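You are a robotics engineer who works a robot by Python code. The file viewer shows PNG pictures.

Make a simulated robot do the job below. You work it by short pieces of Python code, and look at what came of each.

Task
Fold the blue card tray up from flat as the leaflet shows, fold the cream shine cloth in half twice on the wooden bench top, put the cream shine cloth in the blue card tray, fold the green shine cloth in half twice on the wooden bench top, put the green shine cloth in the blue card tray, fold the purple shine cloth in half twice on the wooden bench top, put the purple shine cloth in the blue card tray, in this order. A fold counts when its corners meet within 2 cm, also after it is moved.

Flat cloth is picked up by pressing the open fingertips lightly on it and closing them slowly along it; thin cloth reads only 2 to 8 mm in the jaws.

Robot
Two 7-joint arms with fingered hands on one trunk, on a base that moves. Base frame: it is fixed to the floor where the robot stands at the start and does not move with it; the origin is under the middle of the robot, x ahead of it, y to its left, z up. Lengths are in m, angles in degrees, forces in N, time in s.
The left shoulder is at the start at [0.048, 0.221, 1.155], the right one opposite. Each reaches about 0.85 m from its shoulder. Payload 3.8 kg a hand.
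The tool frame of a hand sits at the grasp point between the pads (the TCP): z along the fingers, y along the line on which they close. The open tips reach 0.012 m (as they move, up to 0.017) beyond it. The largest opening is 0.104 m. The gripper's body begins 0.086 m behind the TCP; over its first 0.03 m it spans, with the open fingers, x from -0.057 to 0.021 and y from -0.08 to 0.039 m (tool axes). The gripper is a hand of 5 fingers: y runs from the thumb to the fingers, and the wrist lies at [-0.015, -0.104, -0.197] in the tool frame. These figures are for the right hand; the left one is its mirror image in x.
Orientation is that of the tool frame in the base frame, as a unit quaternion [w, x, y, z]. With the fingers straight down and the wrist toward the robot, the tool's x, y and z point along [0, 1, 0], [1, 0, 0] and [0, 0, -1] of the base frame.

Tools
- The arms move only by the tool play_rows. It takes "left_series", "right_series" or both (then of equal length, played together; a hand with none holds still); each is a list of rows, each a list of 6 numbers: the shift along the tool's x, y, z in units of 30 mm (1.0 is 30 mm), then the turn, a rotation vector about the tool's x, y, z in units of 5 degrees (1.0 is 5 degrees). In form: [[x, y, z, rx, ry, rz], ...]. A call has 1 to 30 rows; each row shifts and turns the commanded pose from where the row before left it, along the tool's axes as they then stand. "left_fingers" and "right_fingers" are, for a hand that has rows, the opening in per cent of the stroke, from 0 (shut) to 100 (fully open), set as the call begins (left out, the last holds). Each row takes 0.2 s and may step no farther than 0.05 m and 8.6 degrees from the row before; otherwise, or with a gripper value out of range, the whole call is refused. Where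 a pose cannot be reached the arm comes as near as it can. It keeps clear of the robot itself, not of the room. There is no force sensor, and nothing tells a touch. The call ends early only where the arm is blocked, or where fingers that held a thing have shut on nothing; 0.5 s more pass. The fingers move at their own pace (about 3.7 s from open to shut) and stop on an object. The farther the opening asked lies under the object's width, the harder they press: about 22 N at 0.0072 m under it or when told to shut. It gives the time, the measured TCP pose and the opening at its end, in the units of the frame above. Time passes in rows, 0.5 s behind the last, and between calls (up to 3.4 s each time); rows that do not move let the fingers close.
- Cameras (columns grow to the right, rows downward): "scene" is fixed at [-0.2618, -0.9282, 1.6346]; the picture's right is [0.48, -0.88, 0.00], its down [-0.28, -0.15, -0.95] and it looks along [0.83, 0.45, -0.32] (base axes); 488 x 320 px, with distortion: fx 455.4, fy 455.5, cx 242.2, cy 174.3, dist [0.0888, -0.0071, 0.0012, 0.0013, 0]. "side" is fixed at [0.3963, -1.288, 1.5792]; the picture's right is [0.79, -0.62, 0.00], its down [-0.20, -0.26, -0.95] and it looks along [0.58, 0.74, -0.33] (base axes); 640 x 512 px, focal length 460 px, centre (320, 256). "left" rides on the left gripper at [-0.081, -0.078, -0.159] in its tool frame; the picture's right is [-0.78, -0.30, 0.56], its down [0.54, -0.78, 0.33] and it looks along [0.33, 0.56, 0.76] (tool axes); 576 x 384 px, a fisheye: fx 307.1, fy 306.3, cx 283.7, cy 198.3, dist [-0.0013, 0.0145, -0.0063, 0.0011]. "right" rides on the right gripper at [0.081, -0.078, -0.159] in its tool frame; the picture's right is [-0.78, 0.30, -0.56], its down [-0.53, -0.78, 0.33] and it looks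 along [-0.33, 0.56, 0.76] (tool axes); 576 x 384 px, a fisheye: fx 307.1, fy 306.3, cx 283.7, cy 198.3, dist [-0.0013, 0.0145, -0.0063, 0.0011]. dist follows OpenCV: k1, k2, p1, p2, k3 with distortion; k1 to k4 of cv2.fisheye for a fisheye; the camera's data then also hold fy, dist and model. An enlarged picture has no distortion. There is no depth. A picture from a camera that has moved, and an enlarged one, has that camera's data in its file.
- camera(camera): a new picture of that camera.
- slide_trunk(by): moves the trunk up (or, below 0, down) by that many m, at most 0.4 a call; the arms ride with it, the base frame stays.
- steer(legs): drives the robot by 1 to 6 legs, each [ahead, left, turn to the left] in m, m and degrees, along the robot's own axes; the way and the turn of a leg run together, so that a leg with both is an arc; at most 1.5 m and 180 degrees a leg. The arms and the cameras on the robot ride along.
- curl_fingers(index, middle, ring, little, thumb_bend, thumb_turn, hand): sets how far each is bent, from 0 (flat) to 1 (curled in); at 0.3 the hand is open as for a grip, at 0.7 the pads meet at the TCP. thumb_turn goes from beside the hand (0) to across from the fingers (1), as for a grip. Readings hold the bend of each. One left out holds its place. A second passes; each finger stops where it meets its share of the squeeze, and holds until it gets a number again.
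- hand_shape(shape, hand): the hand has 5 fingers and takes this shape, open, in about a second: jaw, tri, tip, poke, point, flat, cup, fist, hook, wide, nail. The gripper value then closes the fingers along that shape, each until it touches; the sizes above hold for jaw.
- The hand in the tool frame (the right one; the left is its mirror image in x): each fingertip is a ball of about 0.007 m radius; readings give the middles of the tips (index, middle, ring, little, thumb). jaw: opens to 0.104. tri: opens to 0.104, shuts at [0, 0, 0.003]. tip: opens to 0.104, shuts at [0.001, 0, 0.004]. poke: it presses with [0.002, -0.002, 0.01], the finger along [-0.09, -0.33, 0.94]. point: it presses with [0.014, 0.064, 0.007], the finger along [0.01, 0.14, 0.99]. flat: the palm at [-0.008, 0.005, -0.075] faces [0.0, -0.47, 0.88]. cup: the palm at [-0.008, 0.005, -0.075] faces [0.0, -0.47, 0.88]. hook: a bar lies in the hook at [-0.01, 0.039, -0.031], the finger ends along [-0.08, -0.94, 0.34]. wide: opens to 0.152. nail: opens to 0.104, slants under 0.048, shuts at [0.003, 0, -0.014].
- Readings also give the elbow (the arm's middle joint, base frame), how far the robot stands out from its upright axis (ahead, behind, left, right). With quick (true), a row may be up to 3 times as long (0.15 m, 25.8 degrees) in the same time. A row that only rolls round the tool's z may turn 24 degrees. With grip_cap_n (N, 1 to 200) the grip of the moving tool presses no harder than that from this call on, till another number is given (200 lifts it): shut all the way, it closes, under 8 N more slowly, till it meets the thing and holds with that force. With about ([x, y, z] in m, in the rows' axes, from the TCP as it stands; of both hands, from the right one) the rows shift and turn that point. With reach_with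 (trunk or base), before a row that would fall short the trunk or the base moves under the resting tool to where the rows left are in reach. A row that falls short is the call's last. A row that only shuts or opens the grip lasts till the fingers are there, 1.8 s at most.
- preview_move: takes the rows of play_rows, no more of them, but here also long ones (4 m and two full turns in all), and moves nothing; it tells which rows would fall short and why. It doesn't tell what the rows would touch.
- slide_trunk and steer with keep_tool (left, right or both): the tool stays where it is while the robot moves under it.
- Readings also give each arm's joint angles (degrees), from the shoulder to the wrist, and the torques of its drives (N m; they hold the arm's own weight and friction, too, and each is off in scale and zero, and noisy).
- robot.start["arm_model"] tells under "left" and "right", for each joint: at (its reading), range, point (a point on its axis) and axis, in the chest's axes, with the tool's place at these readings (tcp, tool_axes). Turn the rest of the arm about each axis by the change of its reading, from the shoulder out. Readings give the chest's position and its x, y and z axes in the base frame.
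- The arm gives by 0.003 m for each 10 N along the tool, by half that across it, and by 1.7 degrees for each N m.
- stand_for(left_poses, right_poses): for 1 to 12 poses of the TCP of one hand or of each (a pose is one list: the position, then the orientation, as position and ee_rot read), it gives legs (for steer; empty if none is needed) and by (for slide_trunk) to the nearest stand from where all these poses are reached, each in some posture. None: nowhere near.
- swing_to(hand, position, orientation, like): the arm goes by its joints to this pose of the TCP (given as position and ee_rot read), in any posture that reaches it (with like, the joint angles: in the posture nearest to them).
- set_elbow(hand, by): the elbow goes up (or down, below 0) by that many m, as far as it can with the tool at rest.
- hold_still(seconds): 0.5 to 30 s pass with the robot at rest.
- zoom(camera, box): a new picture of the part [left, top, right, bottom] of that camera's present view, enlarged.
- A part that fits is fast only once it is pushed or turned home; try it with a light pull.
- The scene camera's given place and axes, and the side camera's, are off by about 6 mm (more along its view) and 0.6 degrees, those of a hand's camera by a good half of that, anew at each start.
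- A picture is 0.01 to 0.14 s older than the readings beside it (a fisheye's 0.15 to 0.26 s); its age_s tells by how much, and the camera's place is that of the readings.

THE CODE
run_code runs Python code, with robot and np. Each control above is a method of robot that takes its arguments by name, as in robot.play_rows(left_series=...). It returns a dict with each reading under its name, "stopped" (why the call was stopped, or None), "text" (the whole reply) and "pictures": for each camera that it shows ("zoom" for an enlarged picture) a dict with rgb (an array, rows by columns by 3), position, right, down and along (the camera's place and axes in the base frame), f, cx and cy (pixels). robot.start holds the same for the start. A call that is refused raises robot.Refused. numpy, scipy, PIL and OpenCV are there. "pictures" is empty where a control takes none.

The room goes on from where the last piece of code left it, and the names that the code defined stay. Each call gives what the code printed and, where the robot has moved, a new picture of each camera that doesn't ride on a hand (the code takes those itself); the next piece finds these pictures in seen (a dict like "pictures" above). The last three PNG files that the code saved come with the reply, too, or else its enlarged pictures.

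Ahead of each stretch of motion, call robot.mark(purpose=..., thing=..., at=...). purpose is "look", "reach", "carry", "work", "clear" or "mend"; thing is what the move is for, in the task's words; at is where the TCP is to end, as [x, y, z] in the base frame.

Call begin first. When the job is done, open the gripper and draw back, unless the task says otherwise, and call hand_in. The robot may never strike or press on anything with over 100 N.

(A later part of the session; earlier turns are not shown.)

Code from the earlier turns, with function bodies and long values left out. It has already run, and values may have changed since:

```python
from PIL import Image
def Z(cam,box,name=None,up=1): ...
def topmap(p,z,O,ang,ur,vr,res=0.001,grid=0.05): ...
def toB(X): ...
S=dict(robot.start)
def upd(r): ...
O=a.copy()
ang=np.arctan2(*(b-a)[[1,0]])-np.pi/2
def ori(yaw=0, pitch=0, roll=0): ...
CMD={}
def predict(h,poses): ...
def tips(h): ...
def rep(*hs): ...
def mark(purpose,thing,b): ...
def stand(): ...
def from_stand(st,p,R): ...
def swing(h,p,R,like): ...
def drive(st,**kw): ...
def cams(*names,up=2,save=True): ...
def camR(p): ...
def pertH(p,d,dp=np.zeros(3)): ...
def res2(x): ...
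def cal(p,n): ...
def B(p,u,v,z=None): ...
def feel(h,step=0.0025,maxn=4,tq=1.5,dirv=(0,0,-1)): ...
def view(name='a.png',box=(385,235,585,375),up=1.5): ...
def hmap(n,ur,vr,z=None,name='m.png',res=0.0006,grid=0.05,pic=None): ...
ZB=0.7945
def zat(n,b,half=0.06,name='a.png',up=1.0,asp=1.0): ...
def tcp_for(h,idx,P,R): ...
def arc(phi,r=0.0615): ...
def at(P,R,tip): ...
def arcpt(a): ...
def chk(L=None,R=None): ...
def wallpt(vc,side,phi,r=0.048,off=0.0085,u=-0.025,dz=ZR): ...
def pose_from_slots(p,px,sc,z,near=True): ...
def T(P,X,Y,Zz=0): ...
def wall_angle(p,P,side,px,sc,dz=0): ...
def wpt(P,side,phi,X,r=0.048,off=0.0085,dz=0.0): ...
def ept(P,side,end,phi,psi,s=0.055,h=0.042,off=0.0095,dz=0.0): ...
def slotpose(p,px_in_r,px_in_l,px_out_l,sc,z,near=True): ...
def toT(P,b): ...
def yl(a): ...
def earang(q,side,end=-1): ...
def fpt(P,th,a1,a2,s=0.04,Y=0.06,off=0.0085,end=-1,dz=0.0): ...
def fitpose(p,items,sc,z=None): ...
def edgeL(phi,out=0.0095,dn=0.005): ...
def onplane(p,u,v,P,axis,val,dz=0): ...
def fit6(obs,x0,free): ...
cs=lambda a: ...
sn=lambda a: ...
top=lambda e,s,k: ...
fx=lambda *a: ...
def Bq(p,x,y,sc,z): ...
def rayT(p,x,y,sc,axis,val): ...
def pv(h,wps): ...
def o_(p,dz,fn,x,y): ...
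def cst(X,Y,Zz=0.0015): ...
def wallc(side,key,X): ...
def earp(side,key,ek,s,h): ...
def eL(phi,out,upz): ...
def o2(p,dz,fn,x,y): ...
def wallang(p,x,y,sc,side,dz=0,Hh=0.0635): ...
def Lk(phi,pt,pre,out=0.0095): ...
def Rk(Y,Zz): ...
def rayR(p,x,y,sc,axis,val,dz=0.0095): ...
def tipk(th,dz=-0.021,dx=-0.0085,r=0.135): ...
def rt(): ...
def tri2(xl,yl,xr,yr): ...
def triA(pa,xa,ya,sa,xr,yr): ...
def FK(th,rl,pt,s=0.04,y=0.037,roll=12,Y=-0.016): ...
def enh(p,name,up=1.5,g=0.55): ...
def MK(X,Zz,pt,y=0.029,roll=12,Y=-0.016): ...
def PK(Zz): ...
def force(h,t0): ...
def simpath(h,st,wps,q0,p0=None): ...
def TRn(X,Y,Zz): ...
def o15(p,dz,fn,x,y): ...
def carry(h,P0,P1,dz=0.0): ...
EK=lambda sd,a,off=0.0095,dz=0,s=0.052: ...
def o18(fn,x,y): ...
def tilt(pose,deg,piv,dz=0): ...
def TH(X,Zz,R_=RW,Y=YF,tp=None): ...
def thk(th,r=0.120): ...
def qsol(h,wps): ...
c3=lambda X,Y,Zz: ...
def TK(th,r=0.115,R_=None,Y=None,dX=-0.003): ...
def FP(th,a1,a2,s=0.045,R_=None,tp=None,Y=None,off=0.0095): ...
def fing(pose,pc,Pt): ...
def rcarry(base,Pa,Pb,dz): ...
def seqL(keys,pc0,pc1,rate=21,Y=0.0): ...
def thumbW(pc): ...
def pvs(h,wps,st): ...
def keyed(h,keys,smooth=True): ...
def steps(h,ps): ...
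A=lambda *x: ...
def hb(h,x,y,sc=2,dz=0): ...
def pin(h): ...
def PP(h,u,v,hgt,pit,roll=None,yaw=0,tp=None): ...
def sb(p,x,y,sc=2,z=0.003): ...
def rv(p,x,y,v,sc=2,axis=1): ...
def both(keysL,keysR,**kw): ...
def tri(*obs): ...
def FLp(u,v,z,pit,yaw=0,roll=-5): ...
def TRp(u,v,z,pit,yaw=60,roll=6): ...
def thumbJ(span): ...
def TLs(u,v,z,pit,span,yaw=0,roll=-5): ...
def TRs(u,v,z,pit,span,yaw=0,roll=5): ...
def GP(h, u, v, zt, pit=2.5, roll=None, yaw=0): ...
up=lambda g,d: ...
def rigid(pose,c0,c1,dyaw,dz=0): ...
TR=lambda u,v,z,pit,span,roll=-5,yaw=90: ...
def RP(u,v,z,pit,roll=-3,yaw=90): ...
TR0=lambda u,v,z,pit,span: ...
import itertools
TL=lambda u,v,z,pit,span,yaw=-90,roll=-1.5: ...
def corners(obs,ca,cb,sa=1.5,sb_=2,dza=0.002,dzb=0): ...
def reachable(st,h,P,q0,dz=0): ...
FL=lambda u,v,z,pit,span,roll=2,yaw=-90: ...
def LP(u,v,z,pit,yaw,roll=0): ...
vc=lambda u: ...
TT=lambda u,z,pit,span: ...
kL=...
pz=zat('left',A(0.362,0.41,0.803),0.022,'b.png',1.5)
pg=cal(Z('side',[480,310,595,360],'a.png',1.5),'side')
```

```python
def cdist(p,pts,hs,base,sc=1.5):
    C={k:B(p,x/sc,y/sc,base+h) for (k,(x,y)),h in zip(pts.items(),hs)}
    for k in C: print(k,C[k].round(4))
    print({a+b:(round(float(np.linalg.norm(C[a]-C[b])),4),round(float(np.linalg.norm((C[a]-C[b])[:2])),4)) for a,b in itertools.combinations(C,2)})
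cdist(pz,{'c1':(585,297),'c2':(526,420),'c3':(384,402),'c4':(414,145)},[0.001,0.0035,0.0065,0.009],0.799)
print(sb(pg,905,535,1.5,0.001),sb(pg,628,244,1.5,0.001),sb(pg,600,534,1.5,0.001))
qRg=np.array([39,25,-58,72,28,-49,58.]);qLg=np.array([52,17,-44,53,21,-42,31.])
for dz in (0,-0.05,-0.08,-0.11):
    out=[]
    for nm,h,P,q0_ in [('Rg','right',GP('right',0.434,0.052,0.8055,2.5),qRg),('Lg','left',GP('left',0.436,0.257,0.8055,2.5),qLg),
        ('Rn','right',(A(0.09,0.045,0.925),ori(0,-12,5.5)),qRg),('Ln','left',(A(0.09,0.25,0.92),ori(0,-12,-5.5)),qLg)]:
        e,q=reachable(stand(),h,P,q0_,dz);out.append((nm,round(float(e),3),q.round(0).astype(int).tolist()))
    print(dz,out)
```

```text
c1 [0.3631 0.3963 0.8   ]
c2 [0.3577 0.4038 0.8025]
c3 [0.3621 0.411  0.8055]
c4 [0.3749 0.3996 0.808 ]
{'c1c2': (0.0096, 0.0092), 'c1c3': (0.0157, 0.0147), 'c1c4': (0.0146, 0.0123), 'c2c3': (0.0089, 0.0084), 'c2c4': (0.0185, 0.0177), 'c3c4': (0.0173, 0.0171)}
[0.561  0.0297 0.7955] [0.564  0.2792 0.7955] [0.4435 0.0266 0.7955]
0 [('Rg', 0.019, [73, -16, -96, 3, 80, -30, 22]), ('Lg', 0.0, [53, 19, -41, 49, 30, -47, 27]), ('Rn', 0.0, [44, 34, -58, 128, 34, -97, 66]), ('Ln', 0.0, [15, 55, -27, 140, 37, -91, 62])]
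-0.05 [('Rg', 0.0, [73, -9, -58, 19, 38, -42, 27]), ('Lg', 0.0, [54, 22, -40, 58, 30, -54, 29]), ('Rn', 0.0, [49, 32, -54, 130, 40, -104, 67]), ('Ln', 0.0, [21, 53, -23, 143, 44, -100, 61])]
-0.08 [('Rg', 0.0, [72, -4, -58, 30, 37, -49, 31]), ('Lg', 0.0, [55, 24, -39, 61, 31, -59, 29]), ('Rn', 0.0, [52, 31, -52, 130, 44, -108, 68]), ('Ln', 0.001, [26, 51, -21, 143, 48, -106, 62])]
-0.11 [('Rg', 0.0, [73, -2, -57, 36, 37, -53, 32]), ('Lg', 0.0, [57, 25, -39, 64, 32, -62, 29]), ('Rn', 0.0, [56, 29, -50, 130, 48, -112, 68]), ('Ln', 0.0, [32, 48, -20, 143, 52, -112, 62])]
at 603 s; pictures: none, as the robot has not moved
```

```python
pm=zat('left',A(0.41,0.43,0.805),0.10,'c.png',1.5)
Image.fromarray(topmap(pm,0.8065,O,ang,(0.33,0.51),(0.35,0.53),0.0002,0.01)).save('m2.png')
```

```text
at 603 s; pictures: c.png, m2.png
```

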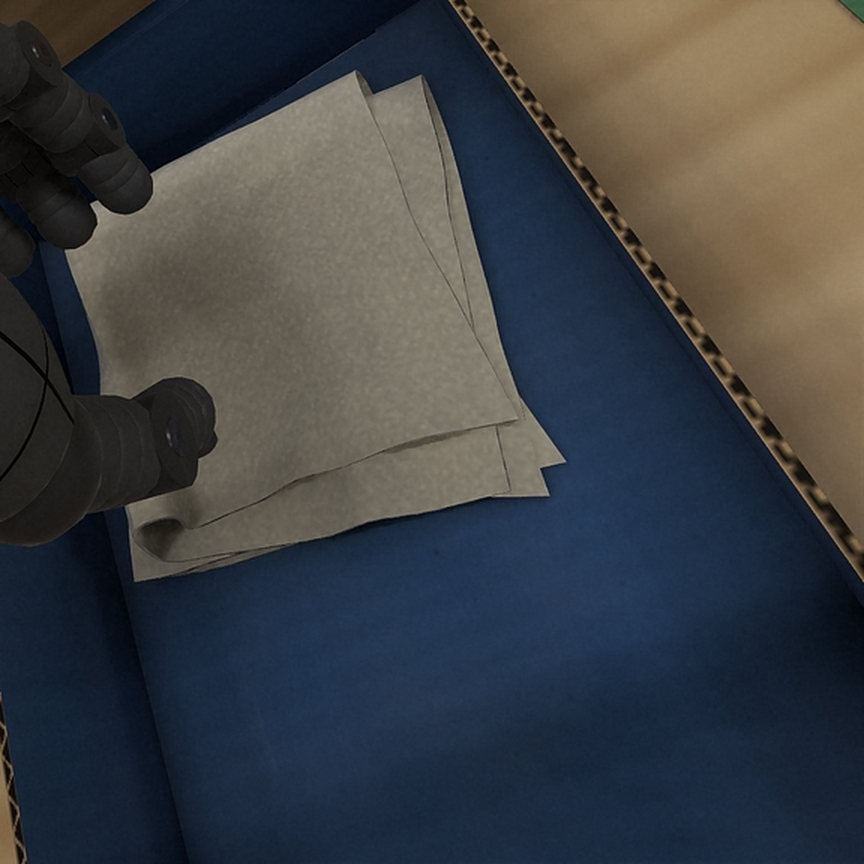

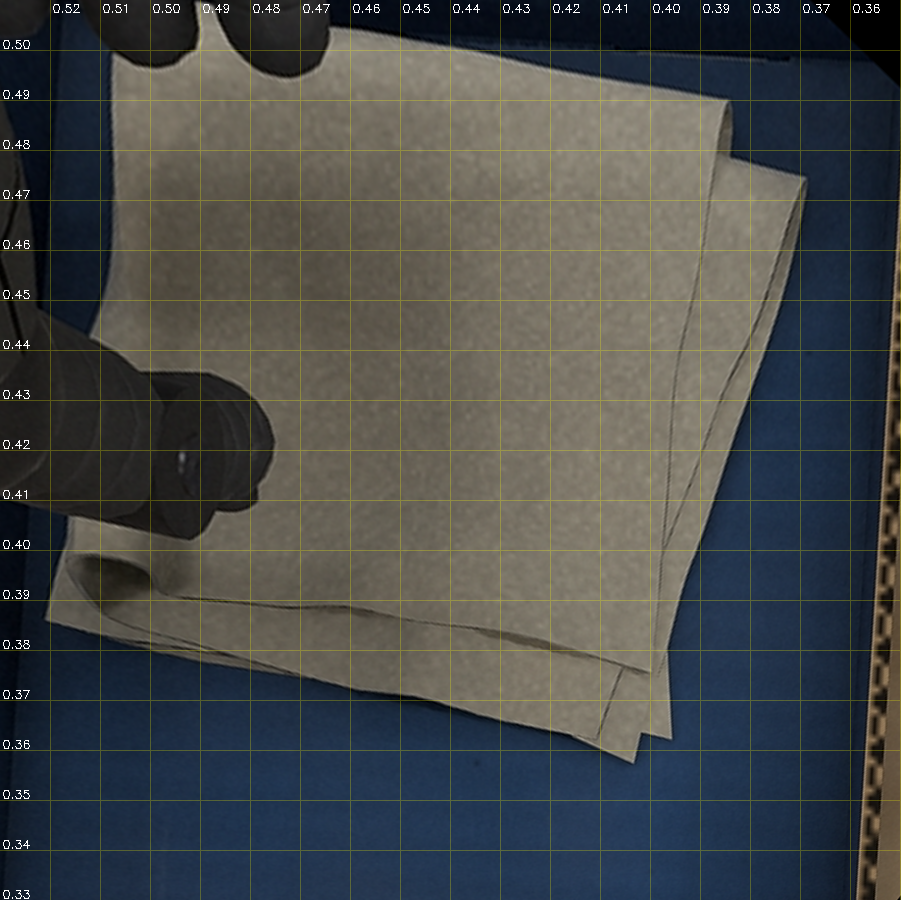

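```python
g1=TL(0.370,0.430,0.8075,2.6,0.044,-15)
mark('mend','cream shine cloth',g1[0])
r=both([(6,up(g1,0.025)),(10,g1)],None,lf=20)
print(tips('left'),S['left_bend'])
pa=zat('left',A(0.385,0.42,0.803),0.05,'a.png',1.5)
```

```text
(np.float64(0.0139), np.float64(2.6))
 chk left err 0.0 (0.067, 'palm2', 'bench') [ 50.  46. -51.  58.  69. -40.  -8.] [-0.031  0.505  1.08 ]
 armarm (0.272, 'sh', 'sh')
left p [0.3921 0.4239 0.8143] err mm [ 0.  -0.3  2.3] rot [ 0.3  0.  -0. ] gap 0.031 q [51.3, 46.0, -52.1, 58.3, 69.4, -39.7, -7.0] elb [-0.029  0.506  1.082] (0.07, 'palm2', 'bench')
[[0.412  0.4126 0.8111]
 [0.4161 0.429  0.8112]
 [0.4213 0.4451 0.8147]
 [0.4263 0.4584 0.8265]
 [0.3696 0.4296 0.8109]] [0.58, 0.59, 0.58, 0.58, 0.57, 1.0]
at 605 s; pictures: scene, side, a.png
```

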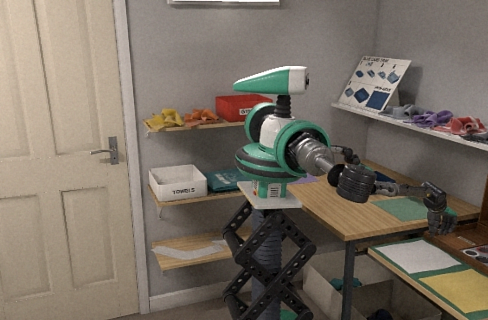

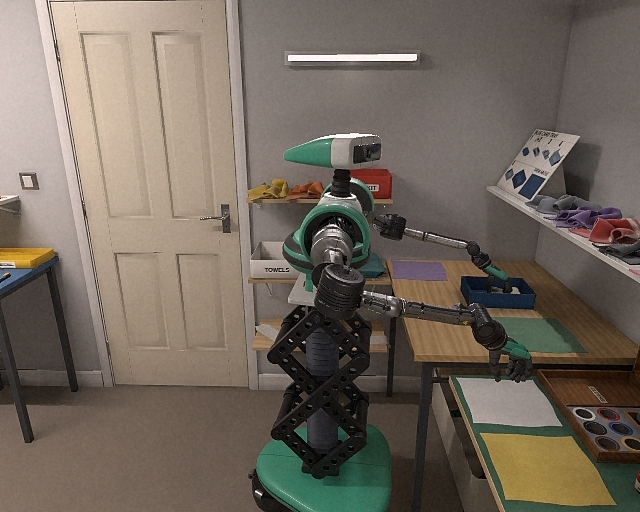

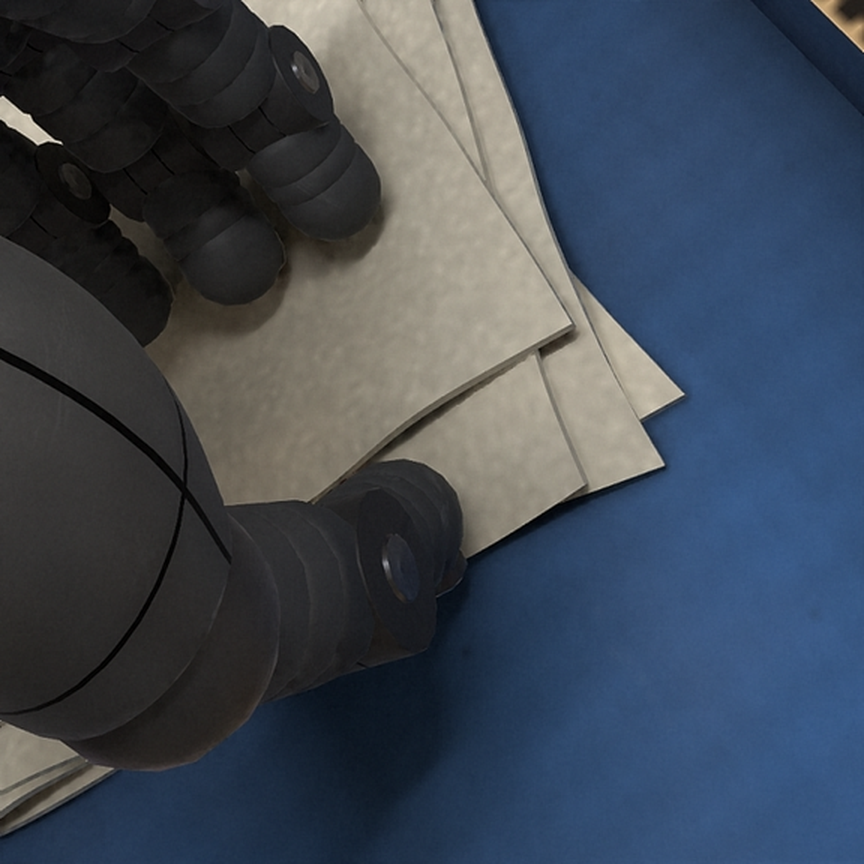

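```python
b=S['left_bend']
r=robot.curl_fingers(index=b[0]+0.10,middle=b[1]+0.10,hand='left');upd(r)
print(S['left_bend']);rep('left');print(tips('left'))
pa=zat('left',A(0.385,0.42,0.803),0.05,'a.png',1.5)
```

```text
[0.67, 0.68, 0.58, 0.58, 0.58, 1.0]
left p [0.3931 0.4237 0.8146] err mm [ 1.  -0.5  2.6] rot [ 0.2 -0.1 -0. ] gap 0.0198 q [51.3, 46.0, -52.1, 58.4, 69.4, -39.6, -6.9] elb [-0.029  0.506  1.082] (0.07, 'palm2', 'bench')
[[0.402  0.4149 0.8109]
 [0.4052 0.4314 0.8107]
 [0.4223 0.4449 0.815 ]
 [0.4272 0.4582 0.8269]
 [0.3706 0.4293 0.8112]]
at 606 s; pictures: scene, side, a.png
```

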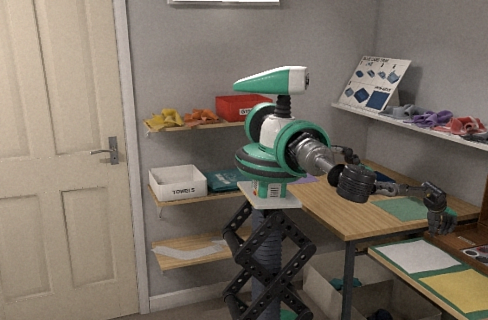

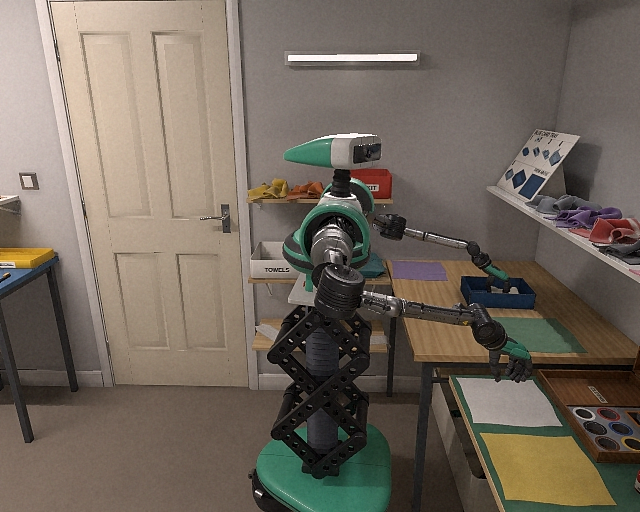

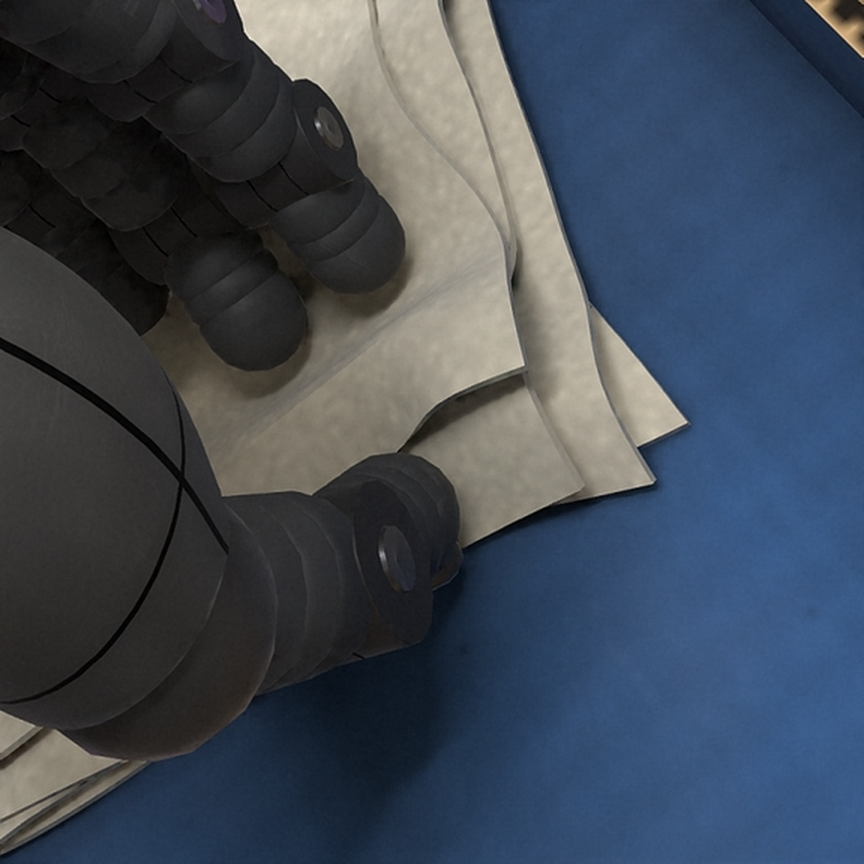

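```python
ga=at(A(0.4035,0.423,0.8125),ori(-15,-5,-1.5),np.array([0.003,0.011,0.004]))
g2=TL(0.405,0.442,0.8095,0,0.044,-8)
kL=[(2,ga),(5,up(ga,0.022)),(9,up(g2,0.03))]
r=both(kL,None)
pz=zat('left',A(0.362,0.408,0.803),0.022,'b.png',1.5)
hp=cams('left')
```

```text
(np.float64(0.0131), np.float64(4.3))
 chk left err 0.0001 (0.069, 'palm2', 'bench') [ 60.  40. -53.  45.  67. -45.  -4.] [0.003 0.476 1.1  ]
 armarm (0.272, 'sh', 'sh')
left p [0.4278 0.4392 0.842 ] err mm [-0.   0.3 -1. ] rot [ 0.  -0.1 -0. ] gap 0.0182 q [60.0, 39.5, -52.0, 45.7, 65.8, -45.2, -4.3] elb [0.003 0.476 1.099] (0.097, 'palm2', 'bench')
at 609 s; pictures: scene, side, b.png, h.png
```

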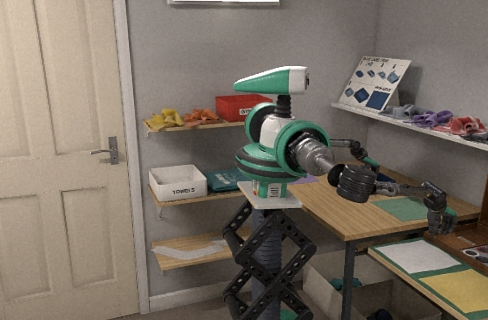

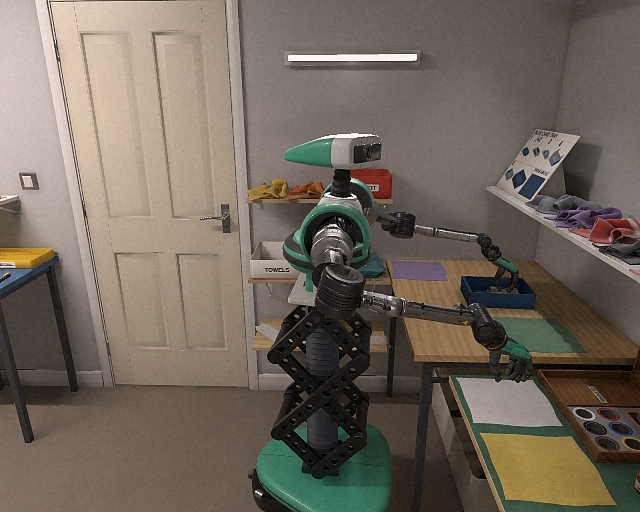

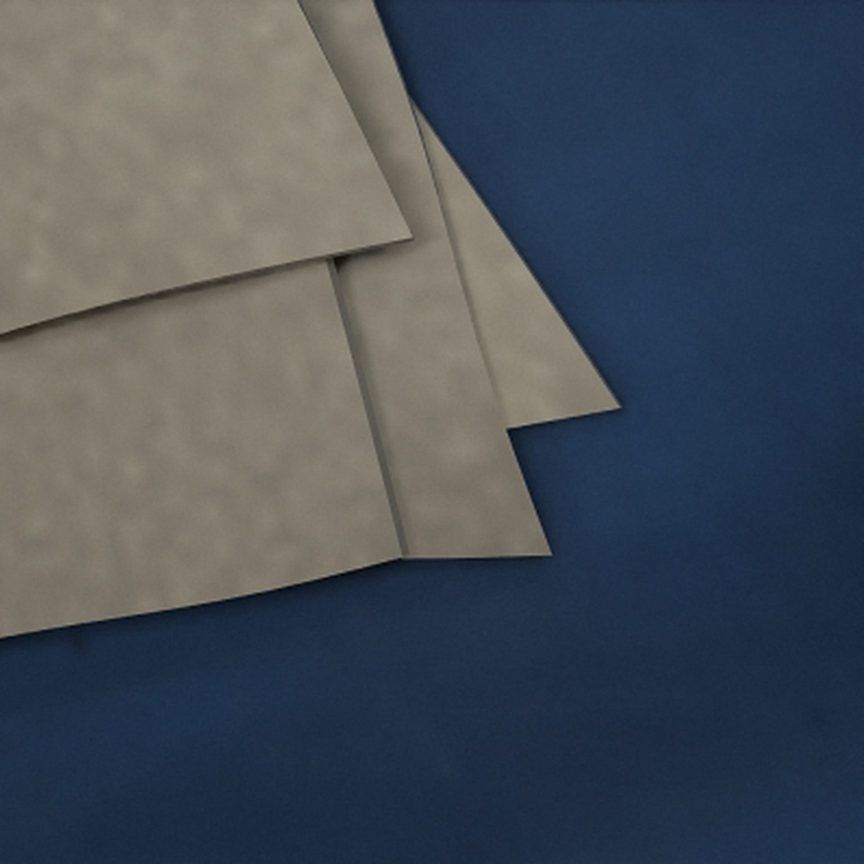

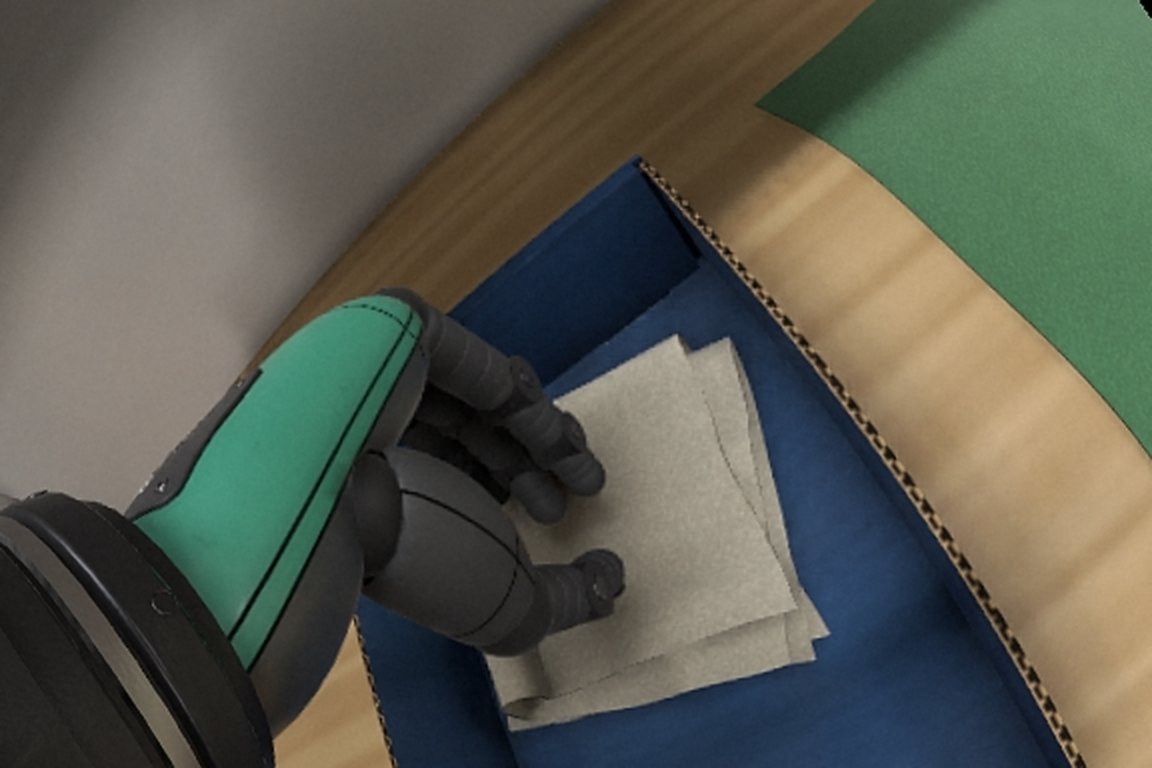

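```python
cdist(pz,{'c1':(622,407),'c2':(552,554),'c3':(406,556),'c4':(413,238)},[0.001,0.0035,0.0065,0.009],0.799)
pm=zat('left',A(0.41,0.43,0.805),0.10,'c.png',1.5)
Image.fromarray(topmap(pm,0.8065,O,ang,(0.33,0.51),(0.35,0.53),0.0002,0.01)).save('m2.png')
print(toB(pm['position']))
```

```text
c1 [0.3553 0.3976 0.8   ]
c2 [0.3507 0.4057 0.8025]
c3 [0.3542 0.4124 0.8055]
c4 [0.3676 0.4009 0.808 ]
{'c1c2': (0.0096, 0.0092), 'c1c3': (0.0158, 0.0148), 'c1c4': (0.015, 0.0127), 'c2c3': (0.0081, 0.0076), 'c2c4': (0.0184, 0.0175), 'c3c4': (0.0178, 0.0177)}
[0.3387 0.3732 1.0045]
at 609 s; pictures: c.png, m2.png
```

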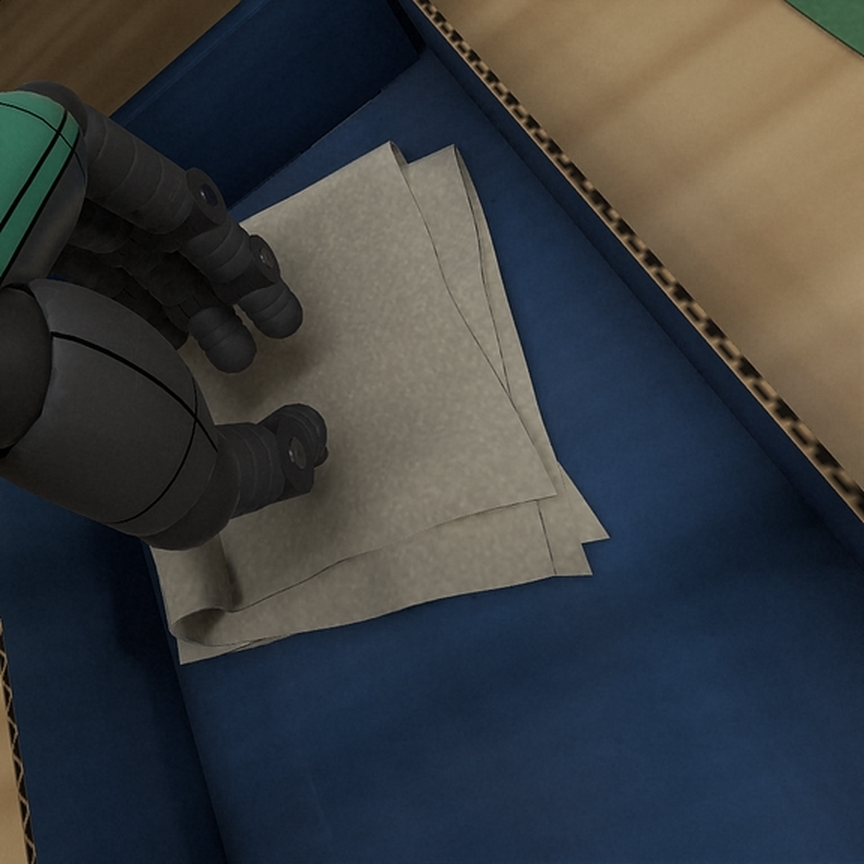

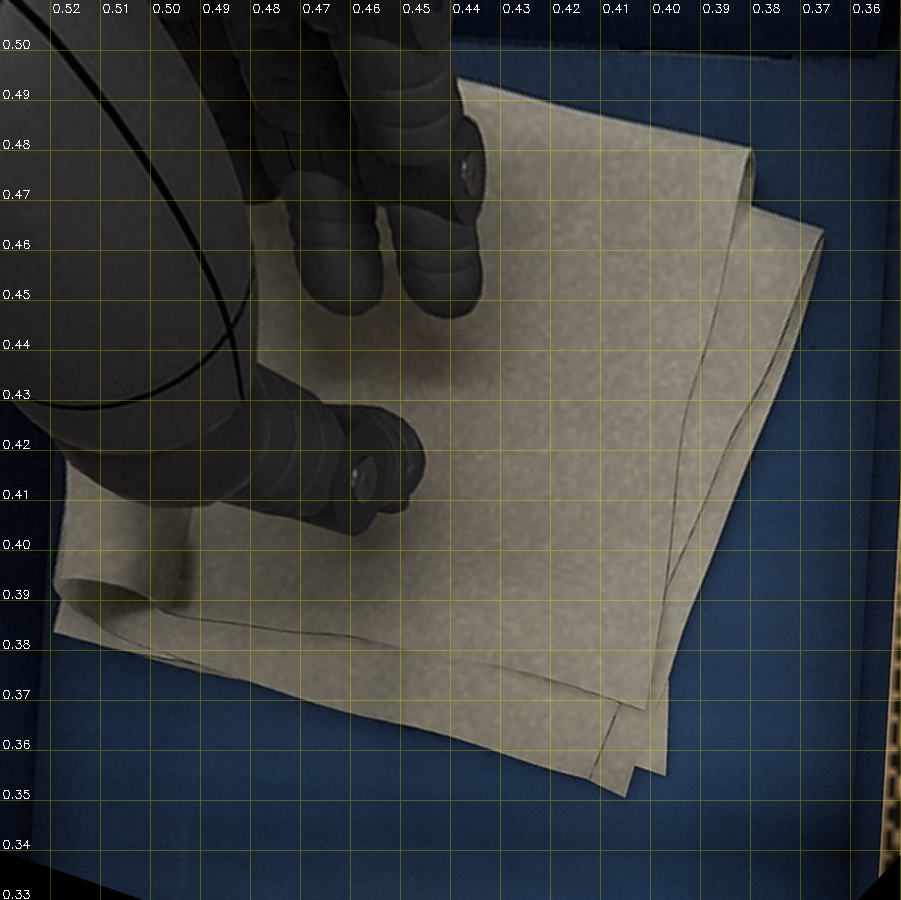

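```python
g1=TL(0.363,0.432,0.8078,5.2,0.048,-18)
mark('mend','cream shine cloth',g1[0])
r=both([(5,up(g1,0.018)),(9,g1)],None,lf=23)
print(tips('left'),S['left_bend'])
pa=zat('left',A(0.38,0.42,0.803),0.05,'a.png',1.5)
```

```text
(np.float64(0.0119), np.float64(3.0))
 chk left err 0.0001 (0.069, 'palm2', 'bench') [ 48.  48. -50.  61.  73. -37. -12.] [-0.041  0.515  1.079]
 armarm (0.272, 'sh', 'sh')
left p [0.3865 0.4245 0.8149] err mm [0.1 0.  1.3] rot [0.  0.2 0.2] gap 0.0353 q [48.0, 47.6, -49.0, 60.9, 72.6, -37.8, -12.4] elb [-0.04   0.514  1.078] (0.071, 'palm2', 'bench')
[[0.4079 0.4113 0.813 ]
 [0.4136 0.4271 0.8125]
 [0.4183 0.4428 0.815 ]
 [0.4242 0.4578 0.8281]
 [0.3632 0.4325 0.8095]] [0.57, 0.57, 0.57, 0.57, 0.56, 1.0]
at 611 s; pictures: scene, side, a.png
```

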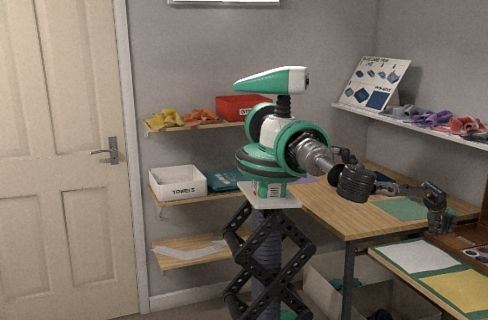

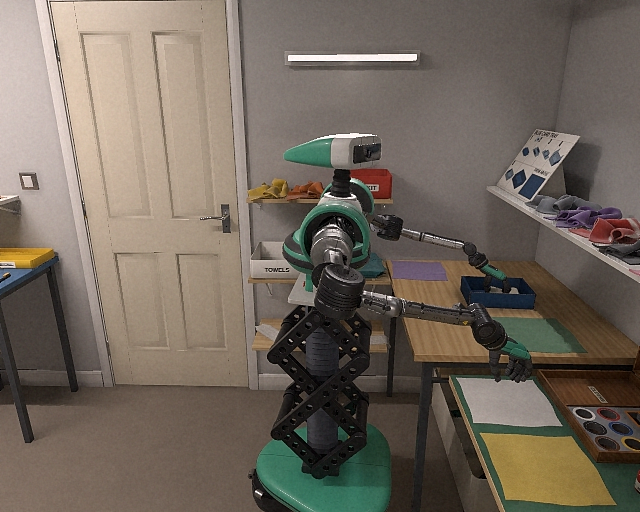

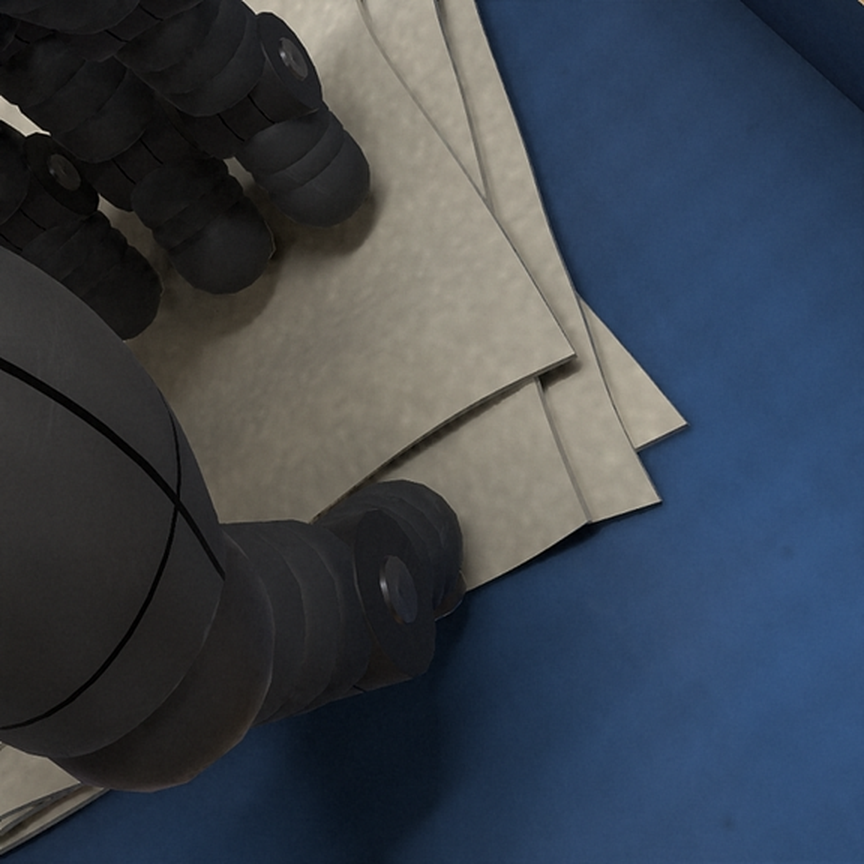

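```python
b=S['left_bend']
r=robot.curl_fingers(index=b[0]+0.10,middle=b[1]+0.10,hand='left');upd(r)
print(S['left_bend']);rep('left');print(tips('left'))
pa=zat('left',A(0.38,0.42,0.803),0.05,'a.png',1.5)
```

```text
[0.67, 0.67, 0.57, 0.57, 0.58, 1.0]
left p [0.387  0.4244 0.8158] err mm [ 0.6 -0.1  2.2] rot [0.1 0.3 0.2] gap 0.0218 q [48.1, 47.6, -49.0, 60.9, 72.6, -37.9, -12.3] elb [-0.04   0.514  1.078] (0.072, 'palm2', 'bench')
[[0.3963 0.4154 0.8134]
 [0.4018 0.4312 0.8123]
 [0.4188 0.4427 0.8159]
 [0.4248 0.4576 0.8289]
 [0.3637 0.4324 0.8104]]
at 612 s; pictures: scene, side, a.png
```

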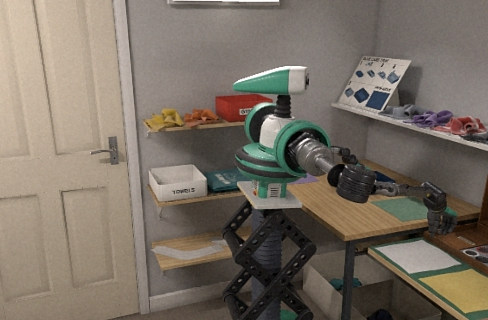

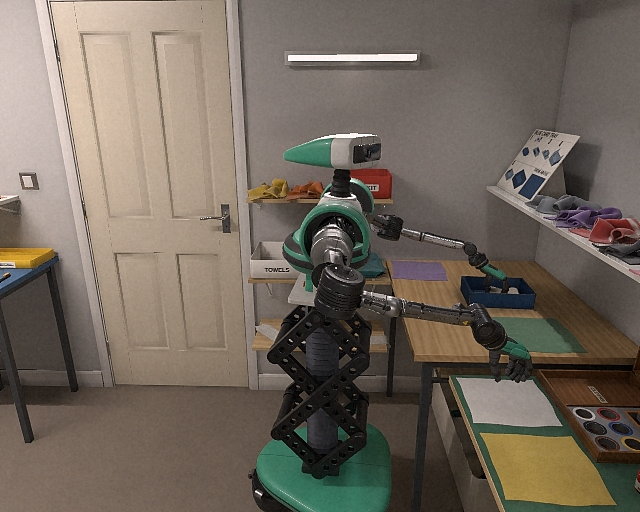

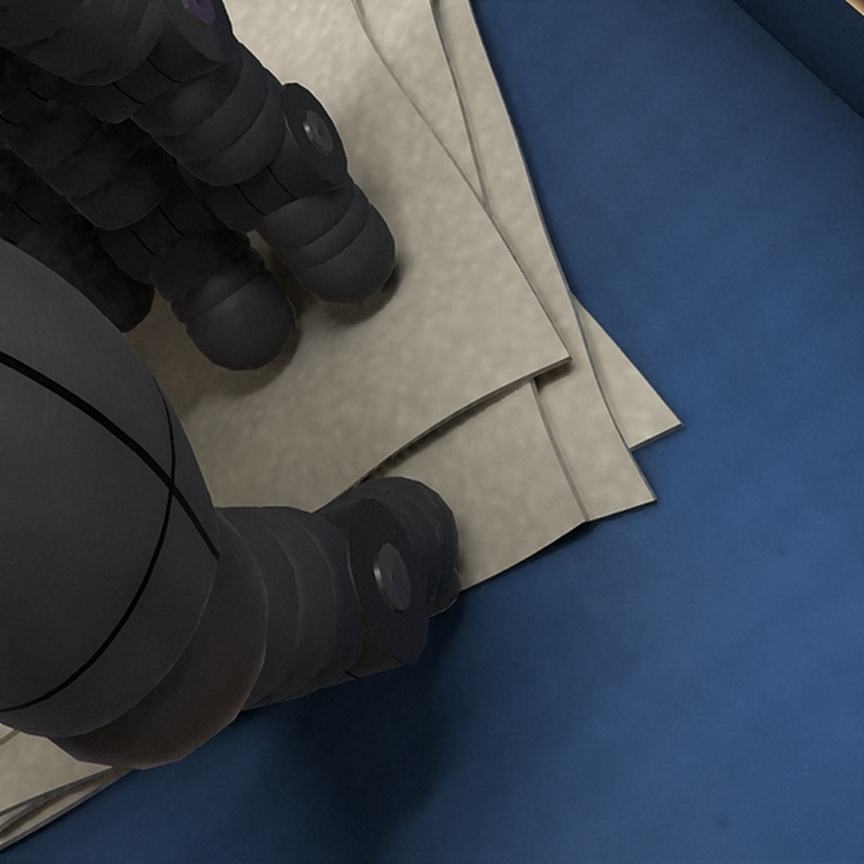

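```python
IX=lambda u,v,z,pit,yaw,roll=0: at(A(u,v,z),ori(yaw,pit,roll),np.array([-0.006,0.0225,0.004]))
g1=IX(0.436,0.384,0.8065,-1,-29)
r=both([(3,up(CMD['left'],0.02)),(8,up(g1,0.028))],None)
r=robot.curl_fingers(index=0.58,middle=0.82,ring=0.82,little=0.82,thumb_bend=0.58,hand='left');upd(r)
print(S['left_bend'],S['left_fingertips'])
r=both([(5,g1)],None)
print(tips('left'))
pa=zat('left',A(0.395,0.41,0.803),0.06,'a.png',1.5)
```

```text
(np.float64(0.0115), np.float64(3.6))
 chk left err 0.0001 (0.075, 'palm2', 'bench') [ 62.  35. -50.  40.  78. -50. -34.] [0.015 0.456 1.1  ]
 armarm (0.272, 'sh', 'sh')
left p [0.4193 0.4    0.8384] err mm [-0.  -0.2 -0.5] rot [ 0.2  0.  -0.1] gap 0.0221 q [61.4, 35.1, -49.5, 40.4, 77.1, -50.5, -33.6] elb [0.014 0.457 1.098] (0.095, 'palm2', 'bench')
[0.58, 0.8, 0.79, 0.78, 0.58, 1.0] [[-0.0064, 0.0229, 0.0043], [0.0106, -0.0118, -0.014], [0.0254, -0.0117, -0.0175], [0.0354, -0.0077, -0.0234], [-0.0019, -0.0257, 0.0035]]
(np.float64(0.0073), np.float64(0.0))
 chk left err 0.0 (0.066, 'palm2', 'bench') [ 61.  31. -49.  33.  79. -48. -39.] [0.02  0.44  1.093]
 armarm (0.272, 'sh', 'sh')
left p [0.4197 0.3994 0.8135] err mm [ 0.4 -0.8  2.6] rot [ 0.2 -0.1 -0.1] gap 0.0337 q [61.5, 31.0, -48.3, 32.5, 78.3, -48.1, -39.2] elb [0.021 0.439 1.094] (0.07, 'palm2', 'bench')
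[[0.4365 0.3827 0.8088]
 [0.4139 0.414  0.8334]
 [0.421  0.4267 0.8385]
 [0.4272 0.4345 0.8456]
 [0.3962 0.4102 0.8105]]
at 617 s; pictures: scene, side, a.png
```

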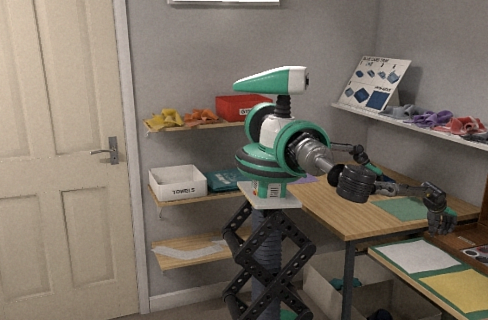

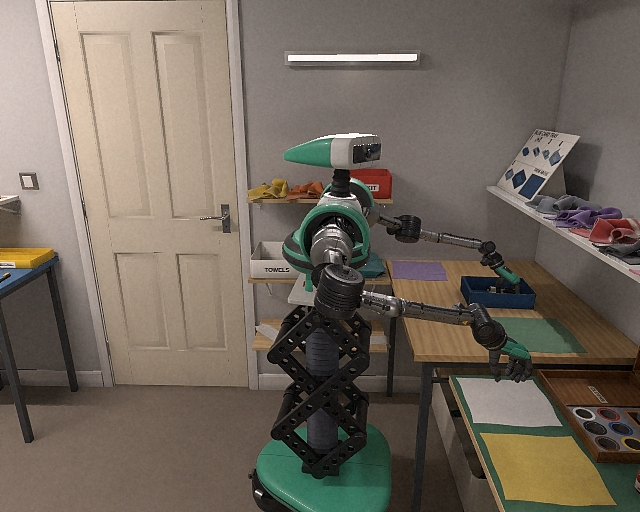

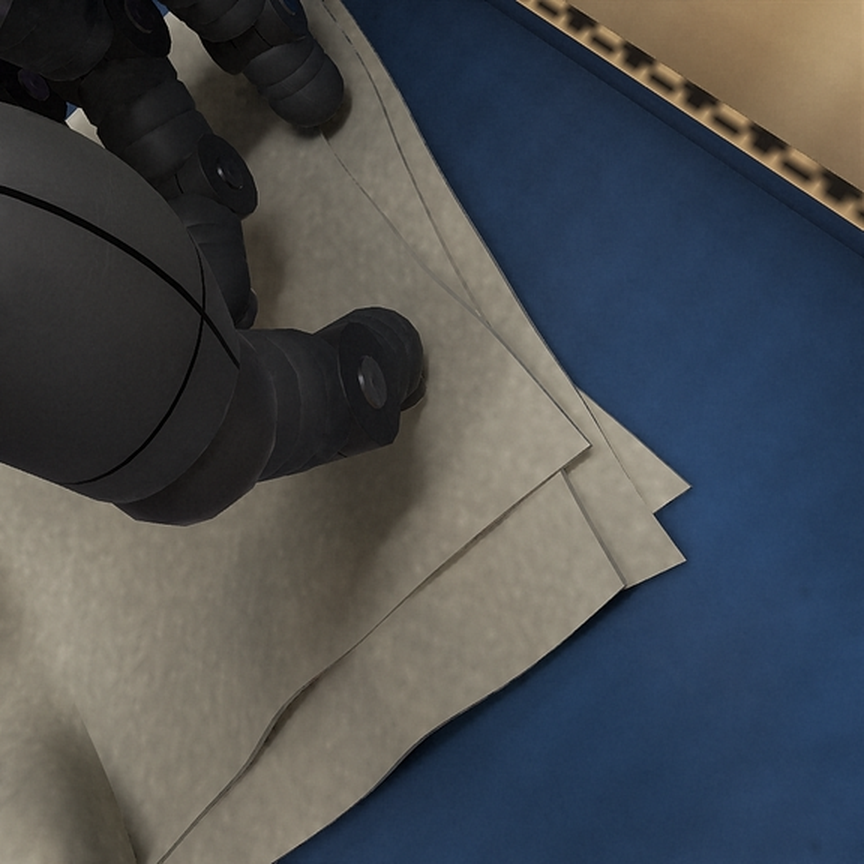

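```python
r=robot.curl_fingers(thumb_bend=0.50,hand='left');upd(r)
print(S['left_bend']);rep('left');print(tips('left'))
pa=zat('left',A(0.395,0.41,0.803),0.06,'a.png',1.5)
```

```text
[0.59, 0.82, 0.82, 0.82, 0.51, 1.0]
left p [0.4208 0.3985 0.8128] err mm [ 1.5 -1.6  1.9] rot [ 0.1 -0.3  0. ] gap 0.0383 q [61.4, 31.0, -48.3, 32.6, 78.4, -47.9, -39.3] elb [0.022 0.438 1.093] (0.068, 'palm2', 'bench')
[[0.4377 0.384  0.8092]
 [0.415  0.4132 0.8327]
 [0.4218 0.4259 0.837 ]
 [0.4281 0.4337 0.8449]
 [0.3941 0.4148 0.8105]]
at 618 s; pictures: scene, side, a.png
```

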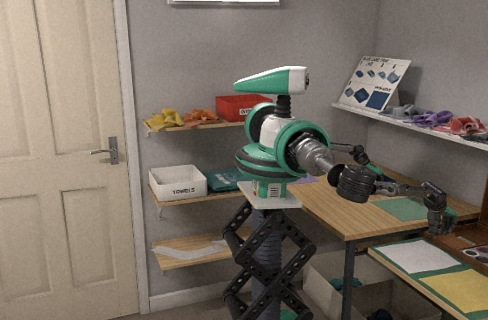

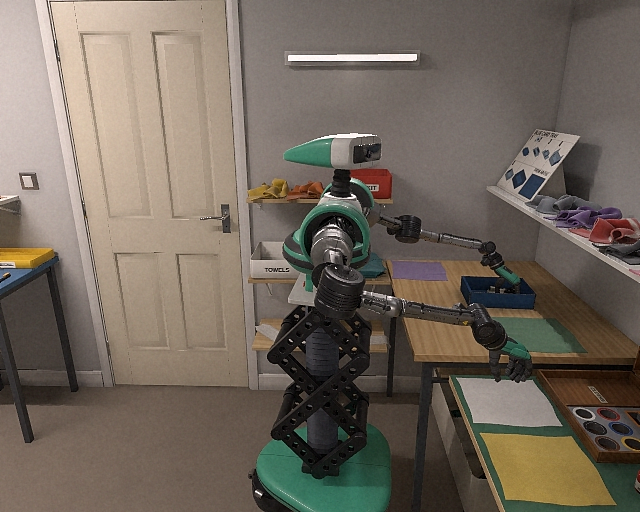

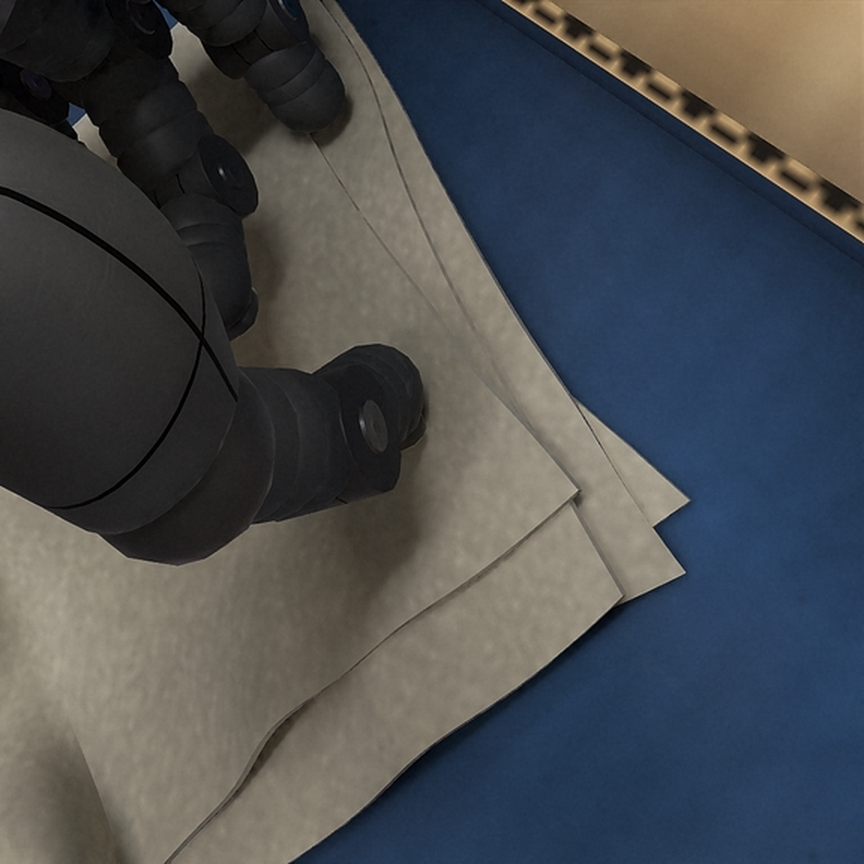

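```python
r=robot.curl_fingers(thumb_bend=0.445,hand='left');upd(r)
print(S['left_bend']);print(tips('left'))
pa=zat('left',A(0.395,0.41,0.803),0.06,'a.png',1.5)
g2=TL(0.405,0.442,0.8088,0,0.044,-8)
r=both([(3,up(g1,0.018))],None)
r=both([(7,up(g2,0.025))],None,lf=20)
pz=zat('left',A(0.358,0.408,0.803),0.022,'b.png',1.5)
hp=cams('left')
```

```text
[0.59, 0.82, 0.82, 0.82, 0.48, 1.0]
[[0.4375 0.3842 0.8092]
 [0.4149 0.4133 0.8328]
 [0.4218 0.4261 0.8371]
 [0.4281 0.4339 0.845 ]
 [0.3866 0.4198 0.8105]]
(np.float64(0.0077), np.float64(0.0))
 chk left err 0.0 (0.071, 'palm2', 'bench') [ 61.  34. -49.  37.  78. -50. -36.] [0.016 0.45  1.096]
 armarm (0.272, 'sh', 'sh')
left p [0.4191 0.4001 0.8278] err mm [-0.1 -0.  -1.1] rot [ 0.3 -0.1  0. ] gap 0.0502 q [60.9, 33.8, -48.7, 38.3, 76.9, -49.6, -35.2] elb [0.015 0.451 1.095] (0.084, 'palm2', 'bench')
(np.float64(0.0076), np.float64(4.0))
 chk left err 0.0 (0.085, 'palm2', 'bench') [ 60.  39. -51.  45.  66. -45.  -5.] [0.004 0.474 1.097]
 armarm (0.272, 'sh', 'sh')
left p [0.4279 0.4392 0.8362] err mm [ 0.1  0.3 -1.1] rot [0.  0.2 0.1] gap 0.0317 q [60.7, 39.1, -54.1, 44.3, 67.5, -44.1, -4.8] elb [0.005 0.474 1.099] (0.091, 'palm2', 'bench')
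at 621 s; pictures: scene, side, a.png, b.png, h.png
```

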